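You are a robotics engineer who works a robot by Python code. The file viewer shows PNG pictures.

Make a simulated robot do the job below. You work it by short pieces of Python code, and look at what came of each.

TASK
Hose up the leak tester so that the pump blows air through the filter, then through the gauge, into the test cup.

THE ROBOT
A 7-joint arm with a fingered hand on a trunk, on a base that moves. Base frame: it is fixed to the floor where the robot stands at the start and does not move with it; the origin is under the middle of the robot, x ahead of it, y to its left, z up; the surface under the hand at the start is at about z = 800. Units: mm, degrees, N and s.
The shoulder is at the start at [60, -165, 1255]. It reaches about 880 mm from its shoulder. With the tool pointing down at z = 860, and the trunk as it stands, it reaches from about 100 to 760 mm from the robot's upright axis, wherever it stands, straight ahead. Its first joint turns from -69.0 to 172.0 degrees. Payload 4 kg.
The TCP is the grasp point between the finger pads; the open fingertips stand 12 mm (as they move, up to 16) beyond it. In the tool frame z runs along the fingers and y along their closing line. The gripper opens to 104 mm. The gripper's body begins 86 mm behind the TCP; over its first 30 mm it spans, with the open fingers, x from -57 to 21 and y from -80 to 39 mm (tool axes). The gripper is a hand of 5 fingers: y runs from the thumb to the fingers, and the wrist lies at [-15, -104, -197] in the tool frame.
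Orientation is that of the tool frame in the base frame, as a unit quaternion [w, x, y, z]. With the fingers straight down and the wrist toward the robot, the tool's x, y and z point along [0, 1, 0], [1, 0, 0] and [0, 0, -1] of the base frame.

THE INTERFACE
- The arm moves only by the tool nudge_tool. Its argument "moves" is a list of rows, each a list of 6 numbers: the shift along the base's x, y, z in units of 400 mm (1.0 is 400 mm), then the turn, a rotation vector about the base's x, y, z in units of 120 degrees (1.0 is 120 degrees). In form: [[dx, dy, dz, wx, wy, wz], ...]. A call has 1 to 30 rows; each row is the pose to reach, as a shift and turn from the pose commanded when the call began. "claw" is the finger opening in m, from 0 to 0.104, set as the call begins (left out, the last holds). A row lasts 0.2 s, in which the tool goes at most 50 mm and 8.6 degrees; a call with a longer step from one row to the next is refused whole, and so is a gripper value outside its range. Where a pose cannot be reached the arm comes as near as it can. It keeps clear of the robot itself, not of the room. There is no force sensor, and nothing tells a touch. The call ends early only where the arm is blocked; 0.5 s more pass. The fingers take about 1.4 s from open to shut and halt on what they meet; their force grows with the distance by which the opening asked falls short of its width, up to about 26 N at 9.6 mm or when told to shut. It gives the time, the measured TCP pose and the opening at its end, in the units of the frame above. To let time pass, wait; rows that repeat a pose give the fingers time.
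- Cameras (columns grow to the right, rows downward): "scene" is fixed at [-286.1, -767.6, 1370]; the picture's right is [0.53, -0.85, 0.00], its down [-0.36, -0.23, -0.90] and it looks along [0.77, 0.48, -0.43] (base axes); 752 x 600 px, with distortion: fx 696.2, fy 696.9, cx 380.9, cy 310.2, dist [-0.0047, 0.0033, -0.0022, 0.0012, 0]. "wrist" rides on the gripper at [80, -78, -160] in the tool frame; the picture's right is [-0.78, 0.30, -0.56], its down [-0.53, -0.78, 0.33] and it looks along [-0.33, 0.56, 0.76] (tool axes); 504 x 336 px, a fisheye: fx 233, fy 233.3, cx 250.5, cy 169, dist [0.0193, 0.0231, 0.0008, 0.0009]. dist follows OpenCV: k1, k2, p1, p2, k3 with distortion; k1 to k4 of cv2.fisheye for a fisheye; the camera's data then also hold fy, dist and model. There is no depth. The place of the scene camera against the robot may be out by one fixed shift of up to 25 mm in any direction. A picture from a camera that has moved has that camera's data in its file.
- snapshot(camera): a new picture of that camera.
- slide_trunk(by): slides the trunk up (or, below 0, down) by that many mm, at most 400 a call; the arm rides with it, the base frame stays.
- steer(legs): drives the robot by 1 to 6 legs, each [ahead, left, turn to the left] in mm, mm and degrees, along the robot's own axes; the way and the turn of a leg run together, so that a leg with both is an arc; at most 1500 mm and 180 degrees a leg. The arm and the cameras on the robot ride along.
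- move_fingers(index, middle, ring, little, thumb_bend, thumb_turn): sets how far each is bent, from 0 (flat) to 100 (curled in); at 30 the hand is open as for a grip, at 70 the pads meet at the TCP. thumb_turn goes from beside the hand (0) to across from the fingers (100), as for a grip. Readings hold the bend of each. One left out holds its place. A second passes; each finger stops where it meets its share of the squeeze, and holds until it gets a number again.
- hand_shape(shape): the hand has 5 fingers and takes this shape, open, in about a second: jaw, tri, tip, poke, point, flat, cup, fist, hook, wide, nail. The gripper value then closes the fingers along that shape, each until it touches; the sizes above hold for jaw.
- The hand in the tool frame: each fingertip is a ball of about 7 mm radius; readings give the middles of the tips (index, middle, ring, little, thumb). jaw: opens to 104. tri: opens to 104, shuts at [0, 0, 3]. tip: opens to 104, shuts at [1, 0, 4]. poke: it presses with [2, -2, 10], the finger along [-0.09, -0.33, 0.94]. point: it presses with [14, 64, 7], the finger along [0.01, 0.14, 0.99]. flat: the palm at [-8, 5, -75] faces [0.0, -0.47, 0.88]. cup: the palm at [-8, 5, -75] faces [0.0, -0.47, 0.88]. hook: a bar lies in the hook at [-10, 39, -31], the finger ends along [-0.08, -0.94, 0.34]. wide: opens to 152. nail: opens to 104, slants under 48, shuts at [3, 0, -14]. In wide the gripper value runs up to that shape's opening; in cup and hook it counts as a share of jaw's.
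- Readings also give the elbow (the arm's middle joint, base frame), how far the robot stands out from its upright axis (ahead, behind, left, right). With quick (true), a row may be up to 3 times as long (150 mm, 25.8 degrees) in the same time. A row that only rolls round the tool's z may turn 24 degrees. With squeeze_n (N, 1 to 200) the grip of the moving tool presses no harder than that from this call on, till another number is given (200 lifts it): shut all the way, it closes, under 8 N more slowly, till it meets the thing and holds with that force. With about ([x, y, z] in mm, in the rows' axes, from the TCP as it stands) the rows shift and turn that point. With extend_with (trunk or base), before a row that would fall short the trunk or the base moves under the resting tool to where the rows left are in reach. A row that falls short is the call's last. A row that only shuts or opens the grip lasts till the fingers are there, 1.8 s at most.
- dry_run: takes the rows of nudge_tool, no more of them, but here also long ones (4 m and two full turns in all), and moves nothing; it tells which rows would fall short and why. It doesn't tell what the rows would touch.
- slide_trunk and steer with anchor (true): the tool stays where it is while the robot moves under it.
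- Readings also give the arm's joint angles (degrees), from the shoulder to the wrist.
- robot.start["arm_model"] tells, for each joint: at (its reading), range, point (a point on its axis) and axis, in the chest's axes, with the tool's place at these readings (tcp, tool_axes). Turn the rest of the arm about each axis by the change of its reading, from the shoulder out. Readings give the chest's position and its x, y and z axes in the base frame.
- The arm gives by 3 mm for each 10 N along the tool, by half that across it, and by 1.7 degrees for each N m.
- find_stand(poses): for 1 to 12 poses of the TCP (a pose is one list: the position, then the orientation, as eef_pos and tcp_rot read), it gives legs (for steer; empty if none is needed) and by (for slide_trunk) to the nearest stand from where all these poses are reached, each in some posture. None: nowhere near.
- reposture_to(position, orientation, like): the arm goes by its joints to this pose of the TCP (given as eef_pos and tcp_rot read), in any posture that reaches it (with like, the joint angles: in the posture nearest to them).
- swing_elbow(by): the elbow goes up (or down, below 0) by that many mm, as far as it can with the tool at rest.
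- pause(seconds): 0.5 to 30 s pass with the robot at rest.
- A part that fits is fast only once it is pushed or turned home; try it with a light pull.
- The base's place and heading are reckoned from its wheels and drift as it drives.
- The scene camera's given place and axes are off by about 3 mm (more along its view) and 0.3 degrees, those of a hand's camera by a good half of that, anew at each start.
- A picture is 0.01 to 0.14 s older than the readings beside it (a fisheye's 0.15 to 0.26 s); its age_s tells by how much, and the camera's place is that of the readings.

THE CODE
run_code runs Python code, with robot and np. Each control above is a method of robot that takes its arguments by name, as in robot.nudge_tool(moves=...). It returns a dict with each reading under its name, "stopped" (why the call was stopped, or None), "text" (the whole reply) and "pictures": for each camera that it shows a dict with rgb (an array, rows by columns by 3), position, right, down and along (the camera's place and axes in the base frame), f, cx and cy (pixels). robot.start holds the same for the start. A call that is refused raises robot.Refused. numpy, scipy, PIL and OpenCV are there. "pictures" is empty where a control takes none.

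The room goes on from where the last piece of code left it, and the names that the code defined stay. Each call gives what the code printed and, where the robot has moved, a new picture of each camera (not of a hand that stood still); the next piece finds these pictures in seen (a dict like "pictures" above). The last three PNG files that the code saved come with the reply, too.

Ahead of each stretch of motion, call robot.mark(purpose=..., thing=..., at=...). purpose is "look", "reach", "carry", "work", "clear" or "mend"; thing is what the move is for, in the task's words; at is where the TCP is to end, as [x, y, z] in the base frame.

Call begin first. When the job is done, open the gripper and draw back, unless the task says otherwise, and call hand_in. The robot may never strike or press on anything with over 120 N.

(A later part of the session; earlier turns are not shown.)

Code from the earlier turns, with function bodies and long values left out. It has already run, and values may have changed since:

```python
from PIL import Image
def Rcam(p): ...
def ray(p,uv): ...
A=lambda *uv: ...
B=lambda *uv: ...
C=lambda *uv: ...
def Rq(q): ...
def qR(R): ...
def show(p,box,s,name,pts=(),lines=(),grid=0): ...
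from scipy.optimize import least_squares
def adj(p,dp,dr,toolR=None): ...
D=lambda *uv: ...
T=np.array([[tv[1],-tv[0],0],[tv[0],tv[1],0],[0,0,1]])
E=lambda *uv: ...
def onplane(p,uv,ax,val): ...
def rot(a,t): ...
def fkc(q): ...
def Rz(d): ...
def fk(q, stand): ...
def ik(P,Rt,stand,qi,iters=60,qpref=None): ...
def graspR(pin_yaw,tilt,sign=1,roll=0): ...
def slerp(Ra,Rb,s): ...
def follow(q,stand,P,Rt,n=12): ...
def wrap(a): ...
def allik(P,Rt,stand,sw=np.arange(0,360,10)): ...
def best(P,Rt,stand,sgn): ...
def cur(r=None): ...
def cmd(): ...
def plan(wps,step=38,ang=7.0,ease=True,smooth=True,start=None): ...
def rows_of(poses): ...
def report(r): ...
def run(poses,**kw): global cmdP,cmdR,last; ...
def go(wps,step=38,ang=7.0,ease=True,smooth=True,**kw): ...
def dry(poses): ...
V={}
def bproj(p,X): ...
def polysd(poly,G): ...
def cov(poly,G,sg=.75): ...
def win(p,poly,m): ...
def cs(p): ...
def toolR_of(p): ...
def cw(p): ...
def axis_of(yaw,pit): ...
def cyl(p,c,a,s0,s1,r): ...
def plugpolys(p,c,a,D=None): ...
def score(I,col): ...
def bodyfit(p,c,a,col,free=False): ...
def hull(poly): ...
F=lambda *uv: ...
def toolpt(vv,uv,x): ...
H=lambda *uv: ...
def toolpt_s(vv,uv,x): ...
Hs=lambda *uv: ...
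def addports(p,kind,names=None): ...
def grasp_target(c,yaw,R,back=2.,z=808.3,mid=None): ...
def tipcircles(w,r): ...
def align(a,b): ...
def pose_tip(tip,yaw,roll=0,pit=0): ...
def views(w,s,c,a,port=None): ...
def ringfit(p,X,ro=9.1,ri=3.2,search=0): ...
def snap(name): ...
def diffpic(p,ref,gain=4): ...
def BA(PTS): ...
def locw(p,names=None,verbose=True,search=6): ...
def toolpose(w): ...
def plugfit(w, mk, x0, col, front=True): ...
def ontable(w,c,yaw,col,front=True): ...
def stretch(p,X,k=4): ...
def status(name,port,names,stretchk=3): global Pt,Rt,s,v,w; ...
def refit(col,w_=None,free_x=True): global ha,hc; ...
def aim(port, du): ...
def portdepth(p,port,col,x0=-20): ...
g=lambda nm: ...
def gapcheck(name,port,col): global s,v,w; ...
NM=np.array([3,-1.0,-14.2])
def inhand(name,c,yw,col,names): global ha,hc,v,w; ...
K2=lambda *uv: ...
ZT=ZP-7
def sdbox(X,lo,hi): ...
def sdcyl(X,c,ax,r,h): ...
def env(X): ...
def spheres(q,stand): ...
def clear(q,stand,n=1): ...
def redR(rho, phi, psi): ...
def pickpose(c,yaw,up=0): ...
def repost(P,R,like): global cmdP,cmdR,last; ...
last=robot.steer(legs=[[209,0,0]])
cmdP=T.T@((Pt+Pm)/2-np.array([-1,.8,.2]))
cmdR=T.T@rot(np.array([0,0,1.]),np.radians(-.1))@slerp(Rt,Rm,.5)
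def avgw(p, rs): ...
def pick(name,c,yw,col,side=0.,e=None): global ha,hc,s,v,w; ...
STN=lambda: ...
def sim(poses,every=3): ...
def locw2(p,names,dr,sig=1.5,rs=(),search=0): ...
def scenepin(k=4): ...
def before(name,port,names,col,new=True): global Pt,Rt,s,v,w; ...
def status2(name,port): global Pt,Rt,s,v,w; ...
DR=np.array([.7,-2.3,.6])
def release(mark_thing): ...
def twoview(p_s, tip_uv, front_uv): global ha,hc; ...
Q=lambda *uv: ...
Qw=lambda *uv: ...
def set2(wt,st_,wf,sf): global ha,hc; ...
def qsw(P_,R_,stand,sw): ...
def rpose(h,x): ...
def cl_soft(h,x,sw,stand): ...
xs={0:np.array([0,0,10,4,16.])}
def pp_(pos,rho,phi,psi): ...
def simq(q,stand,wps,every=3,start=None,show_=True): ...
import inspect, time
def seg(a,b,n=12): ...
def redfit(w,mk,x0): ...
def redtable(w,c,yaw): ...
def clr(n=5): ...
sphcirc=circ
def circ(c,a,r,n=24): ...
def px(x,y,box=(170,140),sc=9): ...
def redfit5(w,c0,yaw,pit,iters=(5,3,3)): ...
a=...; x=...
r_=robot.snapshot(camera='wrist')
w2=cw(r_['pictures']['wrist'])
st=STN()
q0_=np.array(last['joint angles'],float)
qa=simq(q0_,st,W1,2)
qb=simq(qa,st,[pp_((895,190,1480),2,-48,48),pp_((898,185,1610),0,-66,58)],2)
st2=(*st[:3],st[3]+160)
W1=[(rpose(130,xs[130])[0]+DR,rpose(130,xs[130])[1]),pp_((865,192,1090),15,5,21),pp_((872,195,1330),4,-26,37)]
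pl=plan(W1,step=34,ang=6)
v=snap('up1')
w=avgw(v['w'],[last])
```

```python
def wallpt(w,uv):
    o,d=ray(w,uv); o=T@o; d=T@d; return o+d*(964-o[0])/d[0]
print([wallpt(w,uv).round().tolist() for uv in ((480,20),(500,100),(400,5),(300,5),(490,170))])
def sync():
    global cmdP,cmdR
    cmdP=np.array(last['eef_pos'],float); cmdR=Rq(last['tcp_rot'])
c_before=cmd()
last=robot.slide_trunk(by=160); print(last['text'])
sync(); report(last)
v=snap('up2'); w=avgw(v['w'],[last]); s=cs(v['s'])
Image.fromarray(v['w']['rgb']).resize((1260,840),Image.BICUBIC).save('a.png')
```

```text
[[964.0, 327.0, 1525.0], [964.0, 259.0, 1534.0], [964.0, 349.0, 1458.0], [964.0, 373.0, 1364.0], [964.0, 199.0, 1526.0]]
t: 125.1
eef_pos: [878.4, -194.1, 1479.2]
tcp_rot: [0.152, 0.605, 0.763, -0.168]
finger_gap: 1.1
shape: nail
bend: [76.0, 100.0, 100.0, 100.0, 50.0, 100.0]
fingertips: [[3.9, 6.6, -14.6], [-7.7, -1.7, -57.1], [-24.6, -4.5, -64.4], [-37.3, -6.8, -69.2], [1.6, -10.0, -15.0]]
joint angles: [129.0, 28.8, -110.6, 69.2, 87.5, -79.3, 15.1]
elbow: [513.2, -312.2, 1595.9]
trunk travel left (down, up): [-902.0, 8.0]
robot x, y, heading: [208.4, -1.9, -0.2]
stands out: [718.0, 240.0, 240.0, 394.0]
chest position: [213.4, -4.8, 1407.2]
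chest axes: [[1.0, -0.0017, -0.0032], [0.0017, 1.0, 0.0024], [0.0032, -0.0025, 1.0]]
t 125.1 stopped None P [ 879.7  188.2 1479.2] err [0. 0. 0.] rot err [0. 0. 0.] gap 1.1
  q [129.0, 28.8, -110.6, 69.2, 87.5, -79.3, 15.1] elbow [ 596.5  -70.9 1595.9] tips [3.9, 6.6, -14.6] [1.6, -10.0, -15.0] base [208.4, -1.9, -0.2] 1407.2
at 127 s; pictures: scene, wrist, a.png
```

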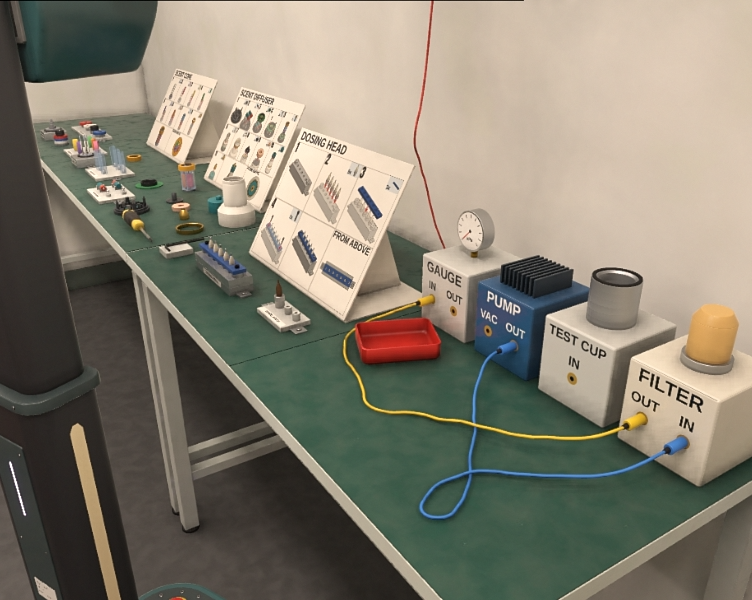

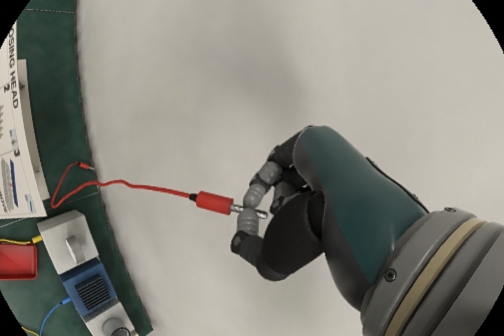

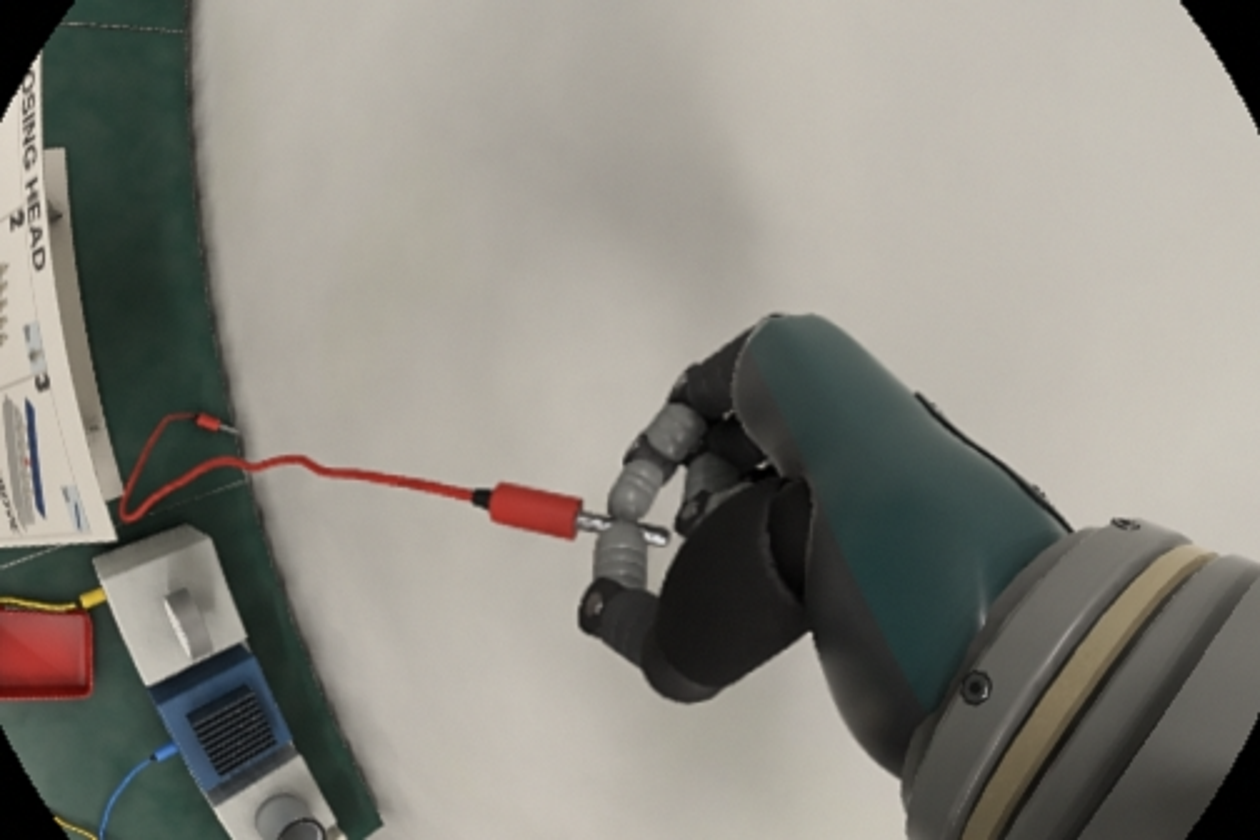

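```python
def inhand(name,h0,a0,draw=None):
    w=cw(V[name]['w']); Pt,Rt=toolpose(w); c=Pt+Rt@h0; a=Rt@a0
    def mk(x):
        aa=a0+x[3]*np.array([0,1.,0])+x[4]*np.cross(a0,[0,1.,0]); aa/=np.linalg.norm(aa); return Pt+Rt@x[:3],Rt@aa,aa
    x=np.r_[h0,0,0]
    for m in (7,4,3):
        c,a,_=mk(x)
        G2,I2=win(w,cyl(w,c,a,-14,14,7),m); k=polysd(cyl(w,c,a,-40,-14,3),G2)>1.5; G2=G2[k]; I2=I2[k]
        s2=(I2[:,0].astype(float)-I2[:,1]); lo,hi=np.percentile(s2,[15,70]); s2=np.clip((s2-lo)/(hi-lo),0,1)
        f=lambda x:cov(plugpolys(w,*mk(x)[:2])[0],G2,.9)-s2
        x=least_squares(f,x,loss='soft_l1',f_scale=.2).x
    c,a,aa=mk(x); ft=np.array(V[name]['r']['fingertips']); mid=(ft[0]+ft[4])/2; t_=(mid-x[:3])@aa
    print(name,x[:3],aa.round(2).tolist(),'s',round(t_,1),'off',x[:3]+aa*t_-mid,'world pitch',round(np.degrees(np.arcsin(a[2]))))
    if draw: show(w,(180,170,290,240),11,draw,lines=[hull(z) for z in plugpolys(w,c,a)[:2]]+[sphcirc(w,Pt+Rt@ft[i],7) for i in (0,4)])
    return x[:3],aa
h_,a_=inhand('lr1',np.array([26.8,2.4,3.8]),np.array([-.86,-.16,-.48]),'a.png')
h_,a_=inhand('up1',np.array([22.,2.4,8.]),np.array([-.66,-.16,-.73]),'b.png')
h_,a_=inhand('up2',h_,a_,'c.png')
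```

```text
lr1 [27.   2.1  3.2] [-0.86, -0.17, -0.48] s 29.5 off [-2.  -0.7  3.8] world pitch 23
up1 [21.6  2.7 17.7] [-0.89, 0.08, -0.45] s 30.2 off [-9.1  6.8 19.2] world pitch 52
up2 [20.6  0.6 18. ] [-0.88, 0.15, -0.46] s 30.3 off [-8.7  6.7 18.9] world pitch 51
at 127 s; pictures: a.png, b.png, c.png
```

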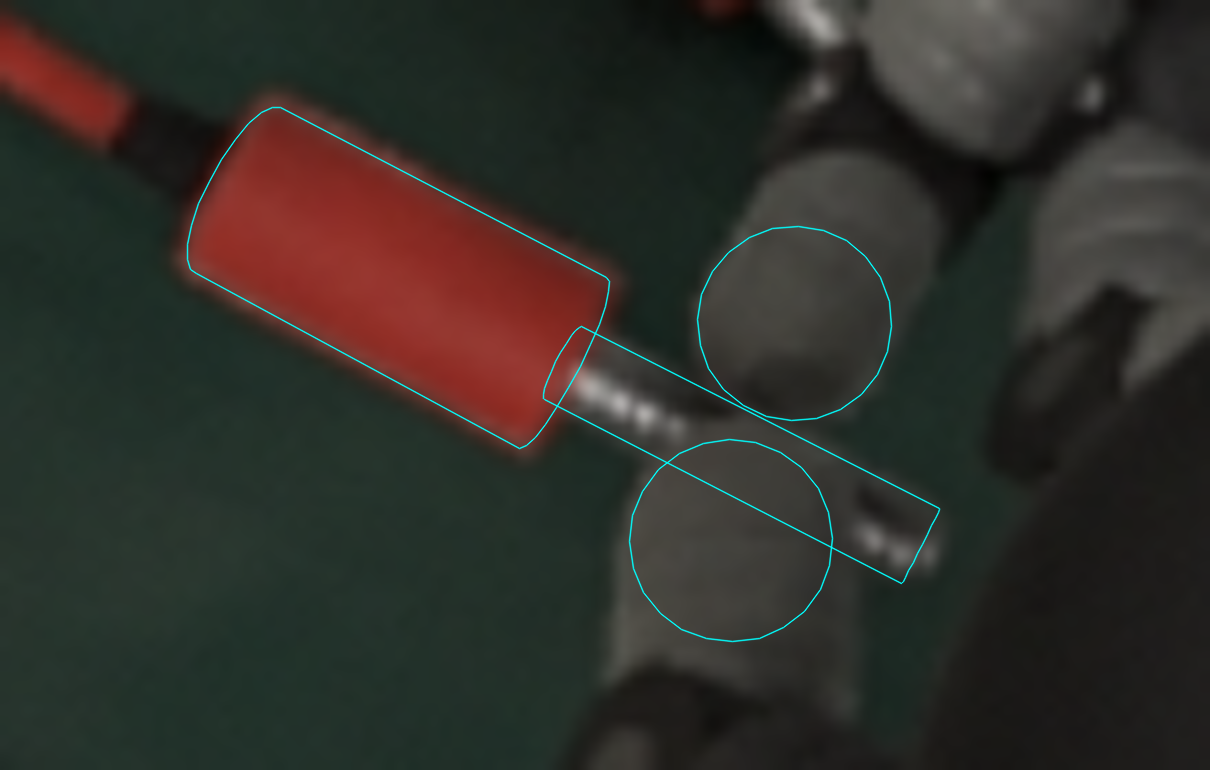

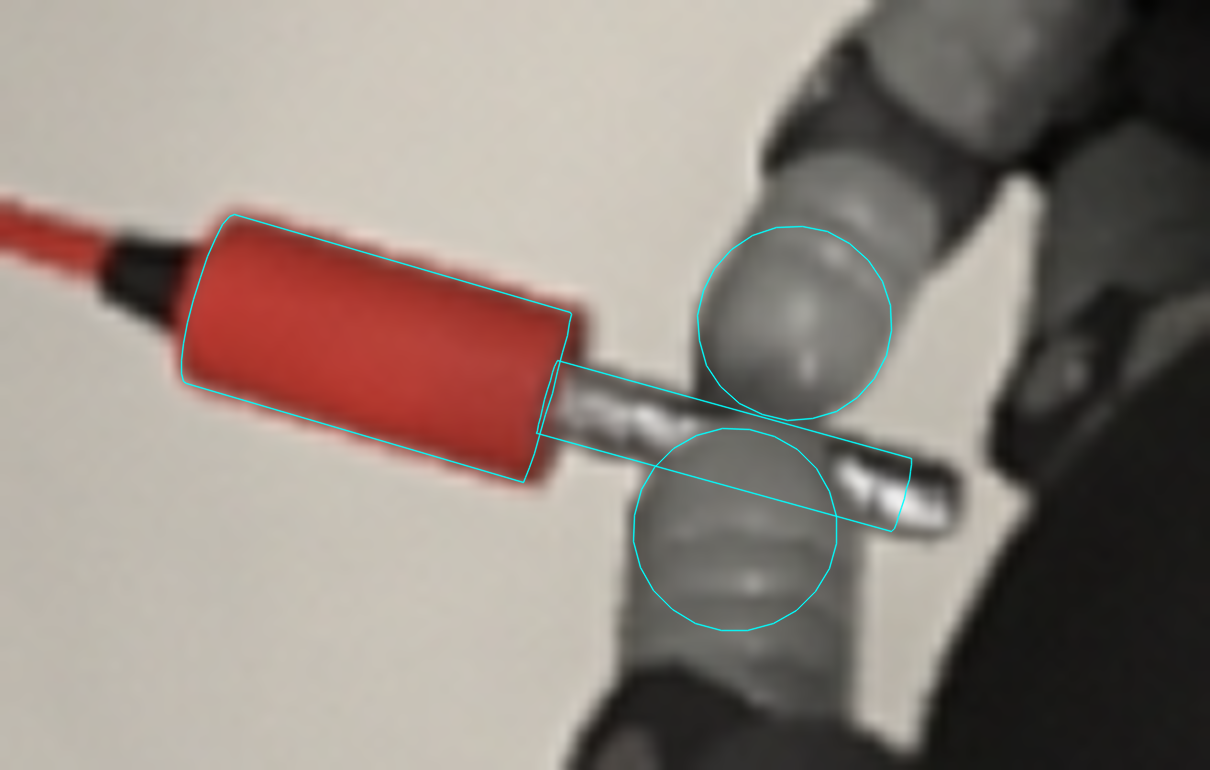

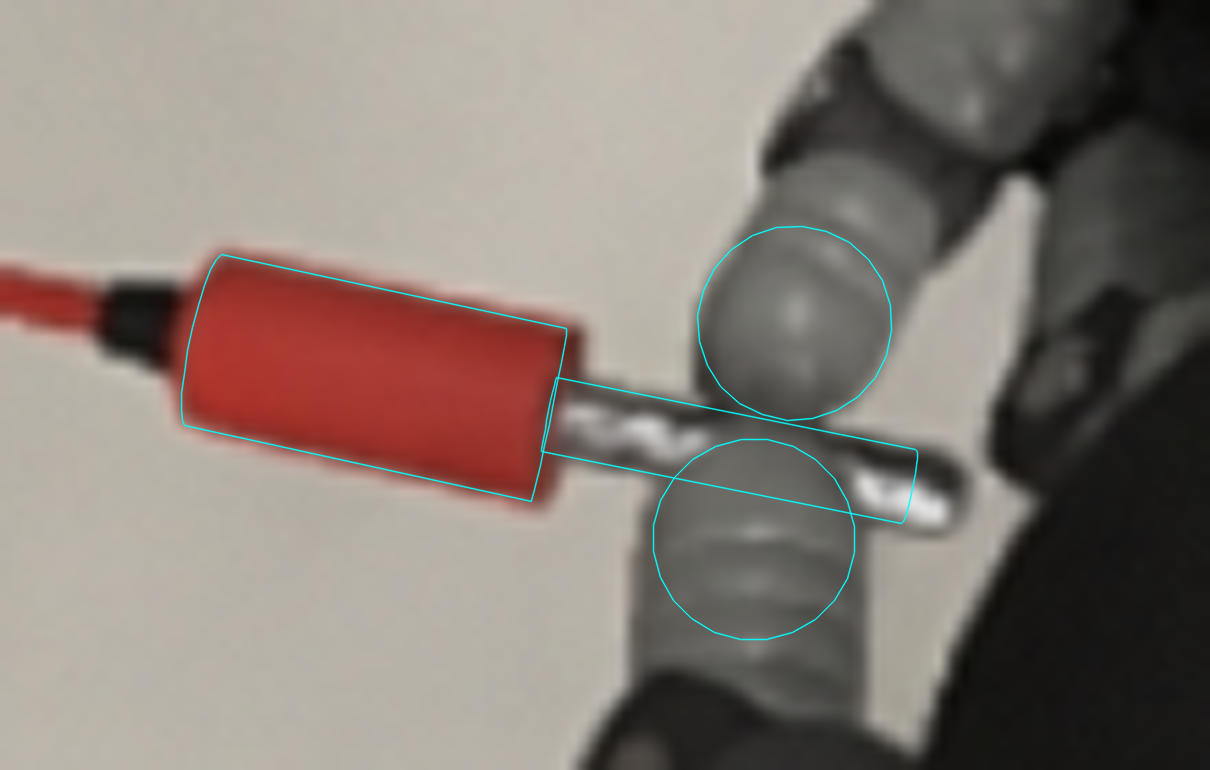

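```python
pl=plan([pp_((885,190,1640),1,-52,50)],step=26,ang=5); q=sim(pl,3)
run(pl)
v=snap('up3'); w=avgw(v['w'],[last]); s=cs(v['s'])
print([wallpt(w,uv).round().tolist() for uv in ((480,20),(500,100),(400,5),(300,5),(490,170))])
Image.fromarray(v['w']['rgb']).resize((1260,840),Image.BICUBIC).save('a.png')
```

```text
0 [ 881.  188. 1492.] [ 129.   28. -111.   67.   87.  -79.   12.] 0.0 [(41, 'wall', 'k4'), (439, 'sign', 'tIP')]
3 [ 888.  185. 1560.] [ 134.   25. -111.   64.   83.  -78.    1.] 0.0 [(45, 'wall', 'lPIP'), (464, 'strut', 'ua1')]
6 [ 895.  183. 1624.] [ 137.   23. -111.   60.   80.  -76.  -10.] 0.0 [(45, 'wall', 'iDIP'), (473, 'strut', 'ua1')]
7 [ 896.  182. 1634.] [ 138.   23. -111.   60.   80.  -75.  -12.] 0.0 [(45, 'wall', 'iDIP'), (474, 'strut', 'ua1')]
t 129.4 stopped None P [ 894.9  181.  1635.2] err [-0.7 -1.3  1.6] rot err [ 0.  -0.3  0. ] gap 1.2
  q [138.5, 22.9, -110.8, 61.3, 79.2, -76.1, -10.6] elbow [ 560.4  -54.4 1640.8] tips [3.9, 6.6, -14.6] [3.3, -9.9, -15.0] base [208.4, -1.9, -0.2] 1406.6
[[964.0, 475.0, 1878.0], [964.0, 370.0, 1912.0], [964.0, 452.0, 1758.0], [964.0, 421.0, 1634.0], [964.0, 279.0, 1910.0]]
at 131 s; pictures: scene, wrist, a.png
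```

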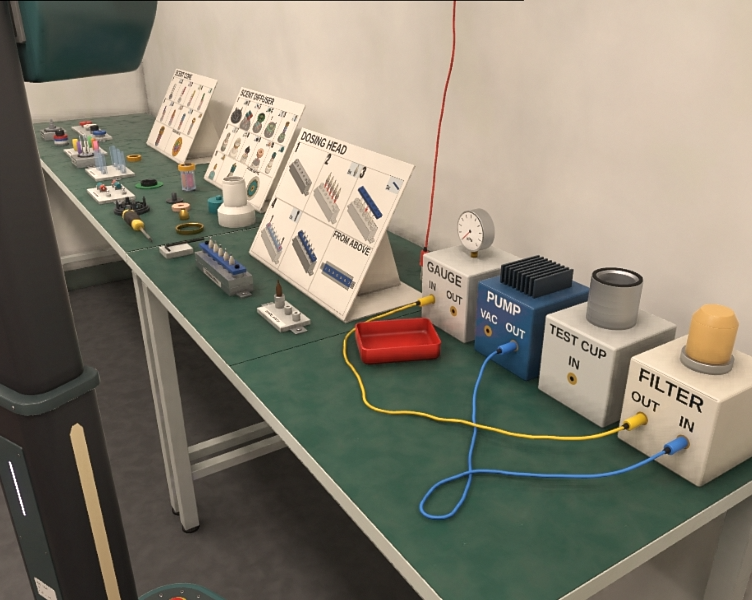

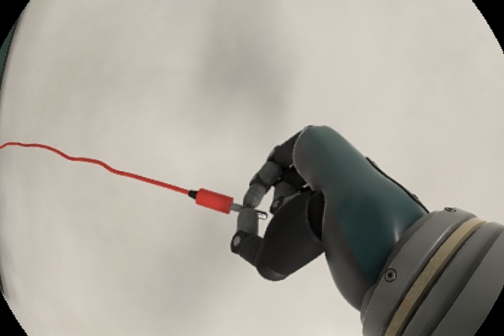

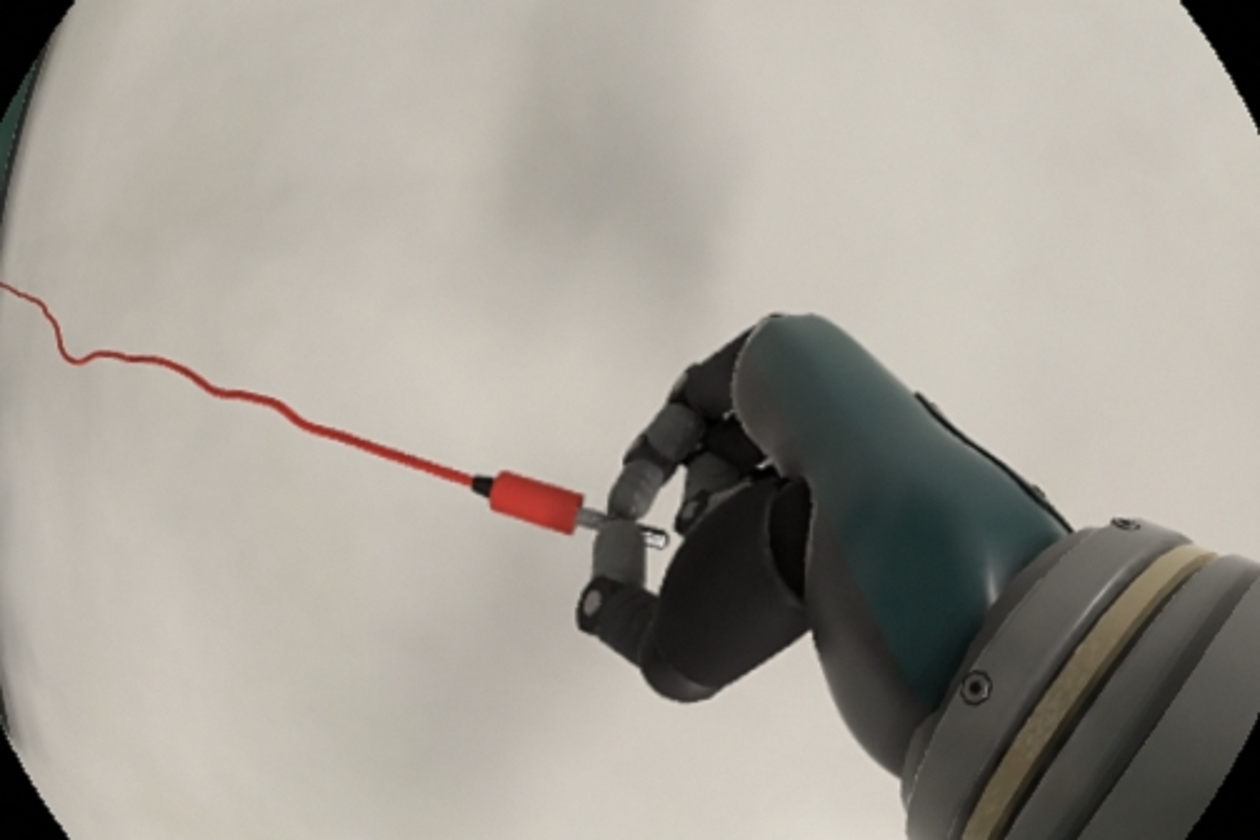

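```python
s=cs(v['s']); pin=cmd()[0]+cmd()[1]@NM-DR; print(pin,bproj(s,[pin[0],pin[1],900]),bproj(s,[pin[0],pin[1],1300]))
tiles=[]
for i in range(6):
    r_=robot.snapshot(camera='scene'); tiles.append(r_['pictures']['scene']['rgb'][120:300,390:500])
Image.fromarray(np.hstack(tiles)).resize((110*6*2,360),Image.BICUBIC).save('a.png')
st=STN(); qb=np.array(last['joint angles'],float)
for tgt in [(860,150,1850),(840,130,1880),(800,110,1890),(760,90,1890)]:
    for ph,ps in ((-65,55),(-75,55),(-85,55)):
        P_,R_=pp_(tgt,0,ph,ps); q,wr=follow(qb,st,P_,R_,8); print(tgt,ph,ps,q.round(),round(wr,1))
```

```text
[ 884.3  192.3 1639.4] [453.6 239.3] [464.4  17.1]
(860, 150, 1850) -65 55 [ 146.   10. -108.   27.   84.  -75.  -46.] 21.8
(860, 150, 1850) -75 55 [ 146.   11. -108.   30.   78.  -70.  -47.] 0.0
(860, 150, 1850) -85 55 [ 149.   17. -112.   47.   70.  -65.  -39.] 0.0
(840, 130, 1880) -65 55 [ 146.   -0. -105.    2.   87.  -78.  -61.] 22.9
(840, 130, 1880) -75 55 [ 148.    8. -107.   22.   80.  -72.  -54.] 0.0
(840, 130, 1880) -85 55 [ 151.   17. -110.   43.   72.  -67.  -45.] 0.0
(800, 110, 1890) -65 55 [ 152.    6. -105.   16.   85.  -82.  -55.] 7.7
(800, 110, 1890) -75 55 [ 154.   15. -107.   36.   79.  -77.  -48.] 0.0
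(800, 110, 1890) -85 55 [ 156.   21. -110.   52.   72.  -72.  -43.] 0.0
(760, 90, 1890) -65 55 [ 157.   14. -105.   31.   84.  -86.  -48.] 0.0
(760, 90, 1890) -75 55 [ 159.   21. -107.   49.   79.  -81.  -43.] 0.0
(760, 90, 1890) -85 55 [ 161.   25. -109.   61.   72.  -76.  -40.] 0.0
at 137 s; pictures: a.png
```

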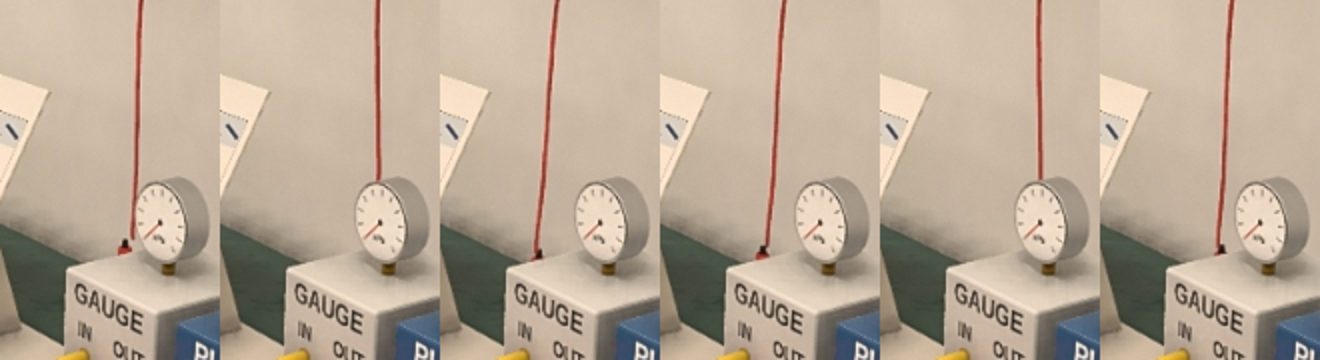

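```python
pl=plan([pp_((872,182,1760),0,-63,53),pp_((840,150,1850),0,-74,55),pp_((790,105,1885),0,-76,55)],step=24,ang=5); q=sim(pl,3); print(len(pl))
run(pl)
v=snap('up4'); w=avgw(v['w'],[last]); s=cs(v['s'])
show(s,(340,0,560,300),4,'a.png')
```

```text
0 [ 895.  182. 1647.] [ 138.   22. -111.   58.   80.  -75.  -14.] 0.0 [(45, 'wall', 'iDIP'), (475, 'strut', 'ua1')]
3 [ 889.  178. 1718.] [ 141.   17. -109.   48.   79.  -75.  -24.] 0.0 [(53, 'wall', 'iDIP'), (484, 'strut', 'ua1')]
6 [ 877.  168. 1788.] [ 144.   13. -109.   38.   79.  -74.  -35.] 0.0 [(67, 'wall', 'iDIP'), (491, 'strut', 'ua1')]
9 [ 852.  142. 1849.] [ 149.   13. -108.   36.   78.  -73.  -43.] 0.0 [(94, 'wall', 'iDIP'), (499, 'strut', 'ua1')]
12 [ 809.  104. 1882.] [ 155.   17. -108.   42.   78.  -77.  -45.] 0.0 [(137, 'wall', 'iDIP'), (511, 'strut', 'ua1')]
13 [ 802.   98. 1884.] [ 156.   18. -108.   44.   78.  -77.  -45.] 0.0 [(144, 'wall', 'iDIP'), (513, 'strut', 'ua1')]
14
t 144.2 stopped None P [ 800.6   96.6 1884.6] err [-1.9 -0.9  0.1] rot err [-0.3  0.   0.4] gap 0.1
  q [156.1, 17.9, -106.0, 45.0, 77.0, -78.6, -44.6] elbow [ 475.1  -61.3 1706.1] tips [4.6, 4.7, -12.9] [3.3, -9.9, -15.0] base [208.4, -1.9, -0.2] 1406.5
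at 146 s; pictures: scene, wrist, a.png
```

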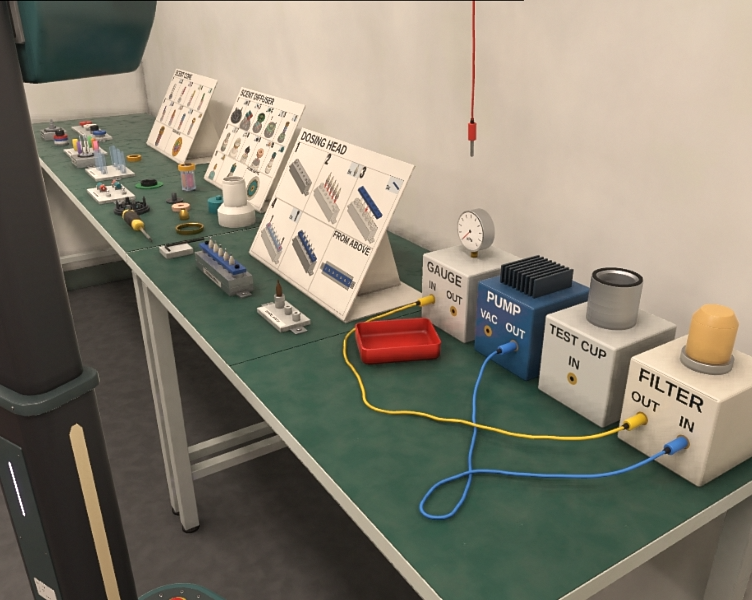

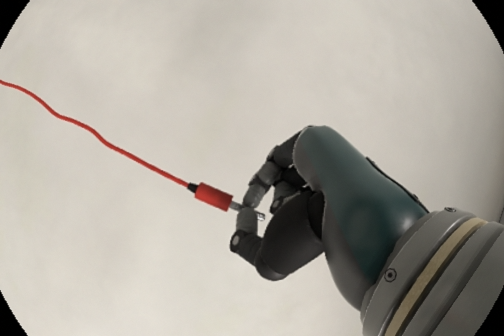

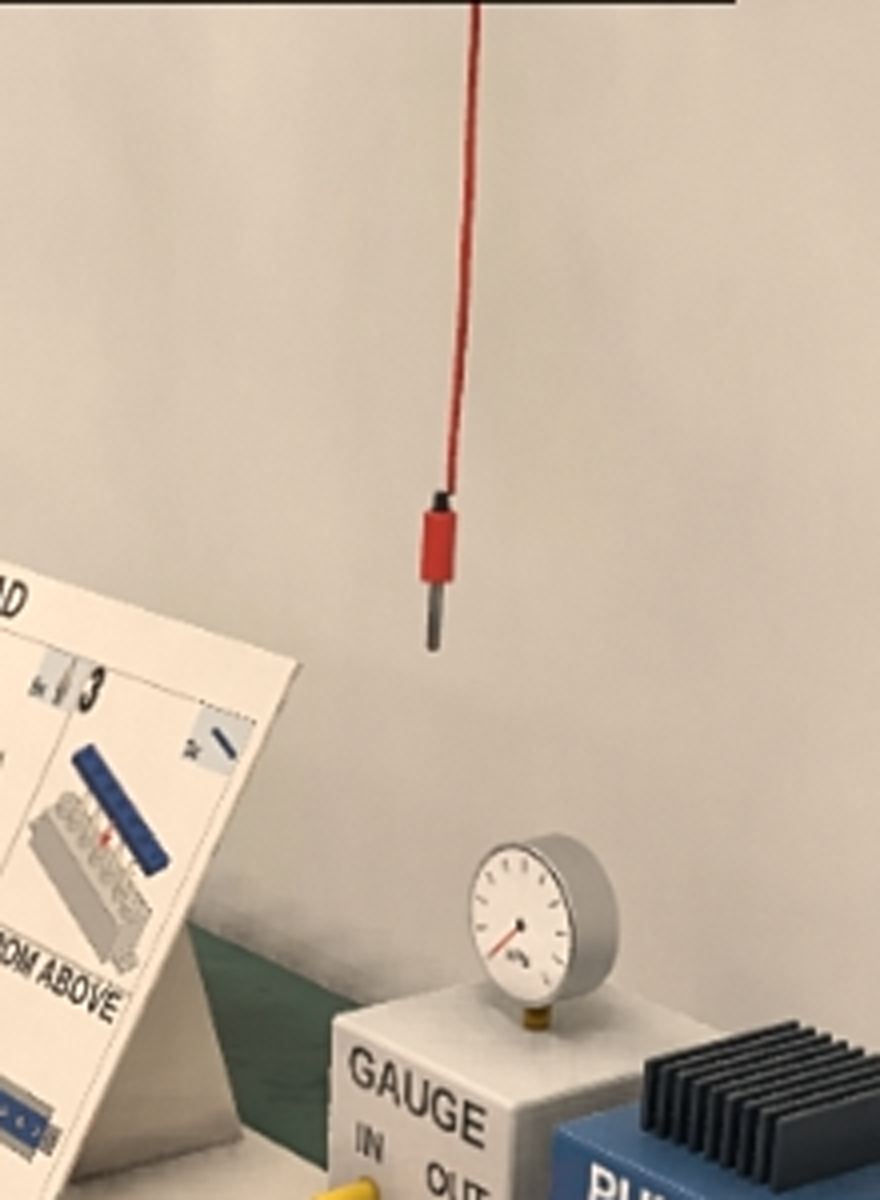

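```python
show(w,(180,160,290,240),10,'b.png')
last=robot.steer(legs=[[-209,0,0]]); sync(); report(last)
r_=robot.snapshot(camera='wrist'); show(r_['pictures']['wrist'],(180,160,290,240),10,'c.png')
st=STN(); qb=np.array(last['joint angles'],float); print(st, cmd()[0]+cmd()[1]@NM)
```

```text
t 151.8 stopped None P [ 607.4    8.  1885.6] err [0. 0. 0.] rot err [0. 0. 0.] gap 0.2
  q [156.0, 17.9, -105.9, 44.8, 77.0, -78.6, -44.4] elbow [ 283.  -148.2 1704.6] tips [4.8, 5.0, -14.1] [1.8, -10.7, -15.4] base [-7.2, -3.1, -0.3] 1406.8
(np.float64(-5.262268839331689), np.float64(-5.81020883123823), np.float64(24.23850263439951), 1406.8) [ 594.8   15.3 1886.1]
at 153 s; pictures: scene, wrist, b.png, c.png
```

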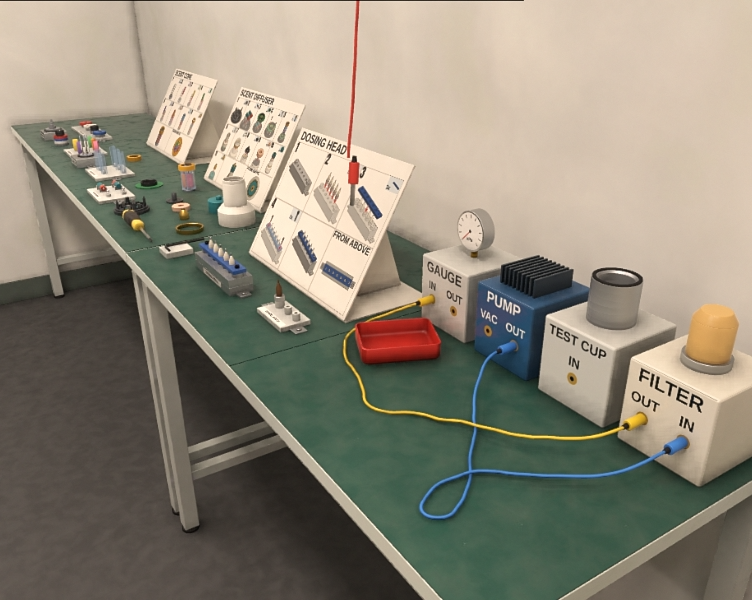

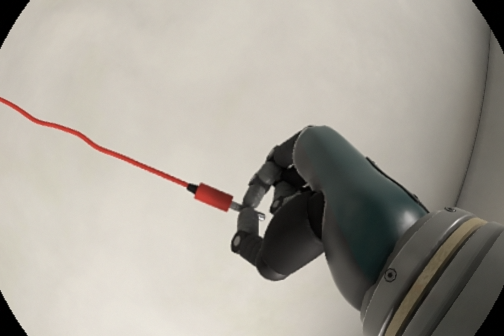

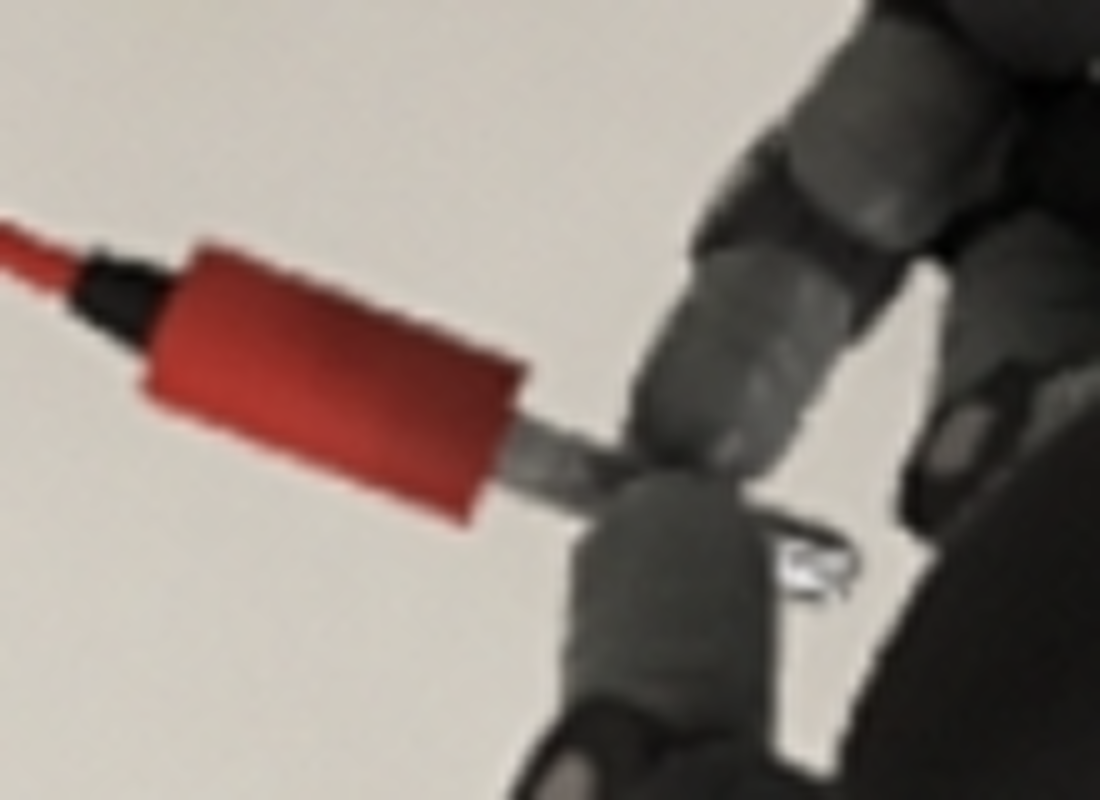

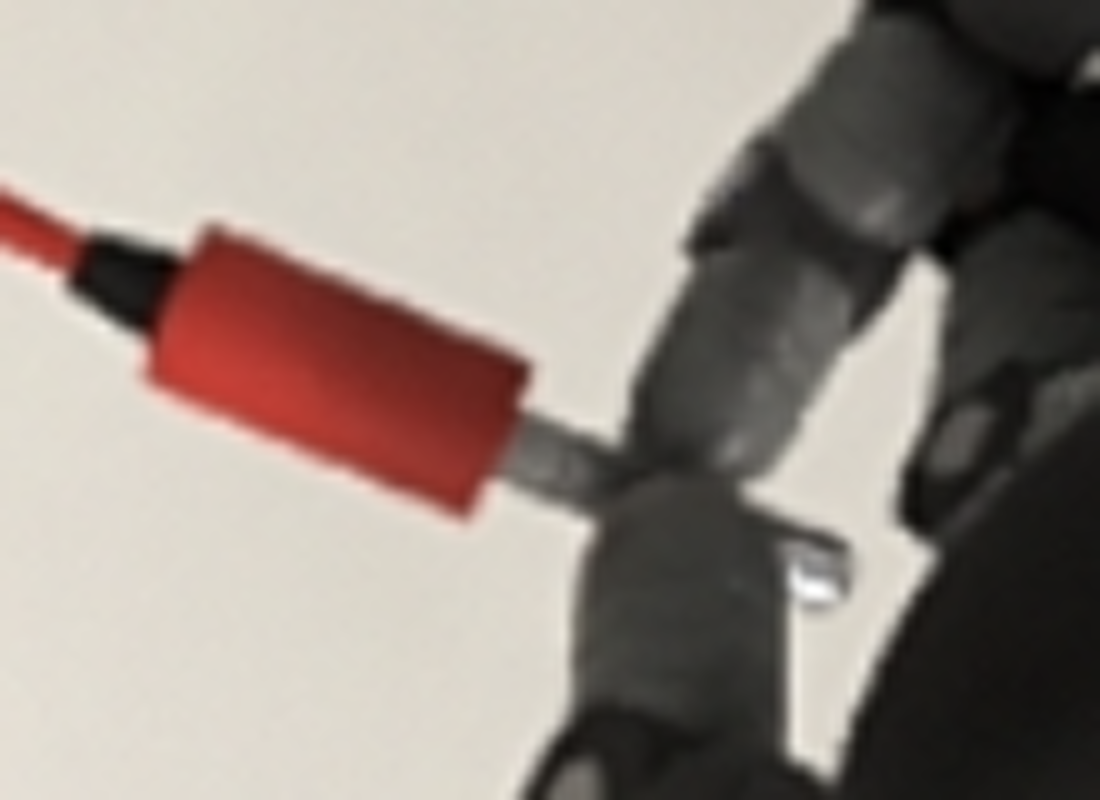

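```python
pl=plan([pp_((465,-20,1810),0,-72,55)],step=17.6,ang=5,ease=False); print(len(pl))
q=sim(pl,4)
if np.linalg.norm(fk(q,STN())[0]-pl[-1][0])<2:
    run(pl)
    last=robot.slide_trunk(by=-160); sync(); report(last)
    r_=robot.snapshot(camera='scene'); s=cs(r_['pictures']['scene']); pin=cmd()[0]+cmd()[1]@NM
    show(s,(230,250,450,480),4,'a.png',pts=[bproj(s,[pin[0],pin[1],ZT]),bproj(s,[pin[0],pin[1],pin[2]-811])])
    st=STN(); qb=np.array(last['joint angles'],float)
    LAY=[pp_((455,0,1600),0,-66,54),pp_((445,90,1500),0,-58,52),pp_((440,200,1330),0,-45,50),pp_((460,250,1130),0,-25,35),pp_((480,50,940),0,-8,25),pp_((450,-110,830),0,5,20)]
    simq(qb,st,LAY,3)
```

```text
9
0 [ 593.    4. 1877.] [ 157.   21. -106.   50.   77.  -79.  -42.] 0.0 [(354, 'wall', 'iDIP'), (662, 'strut', 'elbow')]
4 [ 535.  -12. 1843.] [ 163.   29. -106.   70.   78.  -86.  -31.] 0.0 [(411, 'wall', 'iDIP'), (672, 'strut', 'elbow')]
8 [ 477.  -27. 1808.] [ 168.   35. -104.   85.   81.  -93.  -23.] 0.0 [(469, 'wall', 'iDIP'), (681, 'strut', 'elbow')]
t 158.4 stopped None P [ 477.   -27.8 1806.7] err [-0.4 -0.3 -1.8] rot err [-0.2  0.1  0.1] gap 0.4
  q [159.1, 35.3, -89.8, 85.4, 72.5, -102.2, -24.5] elbow [ 290.3 -248.7 1675.7] tips [4.8, 5.0, -14.1] [3.2, -9.9, -14.9] base [-7.2, -3.1, -0.3] 1407.0
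t 161.2 stopped None P [ 476.7  -26.5 1648.4] err [0. 0. 0.] rot err [0. 0. 0.] gap 0.4
  q [160.0, 35.3, -91.1, 85.5, 73.3, -101.6, -24.3] elbow [ 284.9 -251.5 1520.3] tips [4.8, 5.0, -14.1] [3.2, -9.9, -14.9] base [-7.1, -3.1, -0.3] 1247.4
0 [ 467.  -19. 1629.] [ 159.   36.  -91.   88.   74. -102.  -20.] 0.0 el [ 284. -252. 1516.] 479.0 ('wall', 'iDIP')
3 [ 461.   46. 1533.] [ 152.   34.  -91.   98.   78. -104.    1.] 0.0 el [ 310. -226. 1509.] 483.0 ('wall', 'iDIP')
6 [ 453.  122. 1443.] [ 145.   26.  -93.  103.   80. -103.   20.] 0.0 el [ 335. -173. 1504.] 444.0 ('strut', 'iDIP')
9 [ 450.  184. 1344.] [136.  20. -95. 106.  78. -99.  37.] 0.0 el [ 364. -121. 1480.] 397.0 ('strut', 'iDIP')
12 [ 455.  223. 1233.] [ 125.   16. -100.  106.   74.  -95.   55.] 0.0 el [ 395.  -80. 1436.] 333.0 ('sign', 'iDIP')
15 [ 466.  243. 1118.] [ 113.   15. -105.  105.   67.  -89.   71.] 0.0 el [ 425.  -61. 1373.] 257.0 ('spare', 'iDIP')
18 [ 476.  180. 1023.] [ 105.   27. -112.  116.   55.  -82.   84.] 0.0 el [ 448. -126. 1320.] 163.0 ('spare', 'iDIP')
21 [482.  84. 955.] [  99.   45. -120.  126.   41.  -74.   89.] 0.0 el [ 437. -231. 1278.] 121.0 ('spare', 'iDIP')
24 [478.  -9. 884.] [  91.   64. -127.  128.   23.  -59.   92.] 0.0 el [ 386. -333. 1240.] 79.0 ('tray', 'iDIP')
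27 [455. -98. 824.] [  82.   80. -132.  125.    5.  -41.   99.] 0.0 el [ 315. -401. 1226.] 106.0 ('tray', 'iPIP')
28 [ 452. -111.  816.] [  80.   82. -132.  123.    2.  -38.  101.] 0.0 el [ 306. -408. 1226.] 117.0 ('tray', 'iPIP')
at 162 s; pictures: scene, wrist, a.png
```

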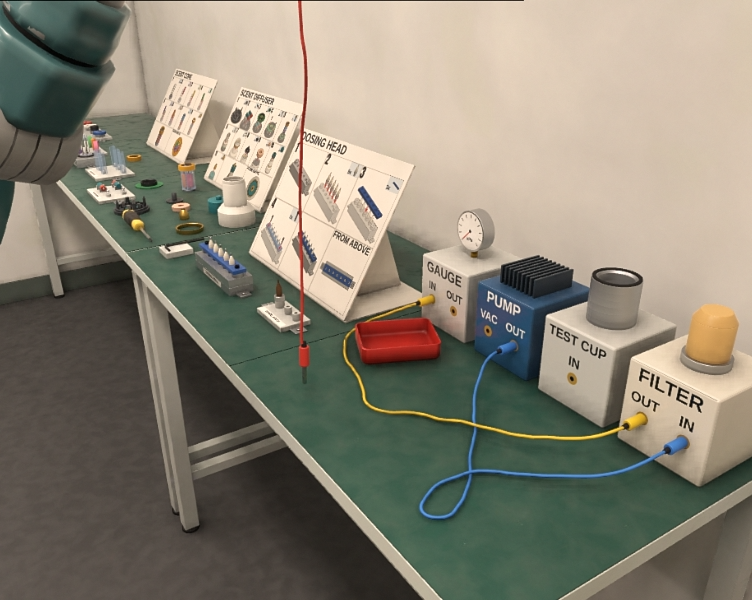

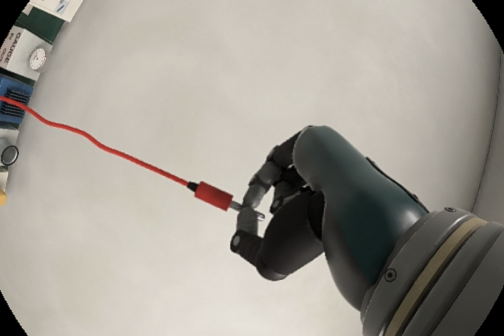

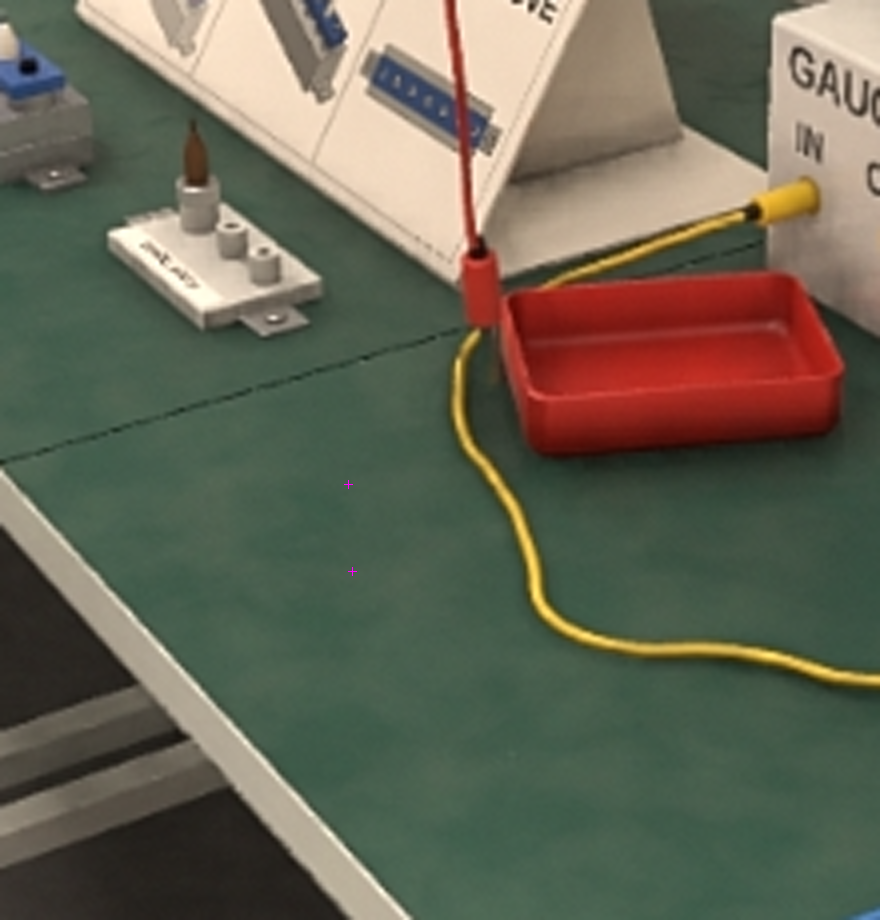

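```python
rows=plan([pp_((460,-25,1622),0,-70,55)],step=15,ease=False)
rows+=plan([pp_((458,-22,1602),0,-68,55)],step=1.7,ease=False,start=rows[-1])
rows+=plan([pp_((453,40,1590),0,-65,54),pp_((448,110,1548),0,-61,53),pp_((445,165,1480),0,-56,52)],step=22,ang=5,start=rows[-1]); print(len(rows))
run(rows)
r_=robot.snapshot(camera='scene'); s=cs(r_['pictures']['scene']); pin=cmd()[0]+cmd()[1]@NM
show(s,(200,230,420,460),4,'a.png',pts=[bproj(s,[pin[0],pin[1],ZT])])
```

```text
27
t 171.8 stopped None P [ 459.8  157.  1474.2] err [ 3.6 -0.6 -0.3] rot err [ 0.2  0.1 -0.1] gap 0.1
  q [145.4, 18.8, -92.2, 92.9, 78.6, -103.5, 15.6] elbow [ 329.8 -132.6 1517.3] tips [3.9, 4.6, -13.8] [3.4, -9.7, -15.1] base [-7.2, -3.1, -0.3] 1247.0
at 172 s; pictures: scene, wrist, a.png
```

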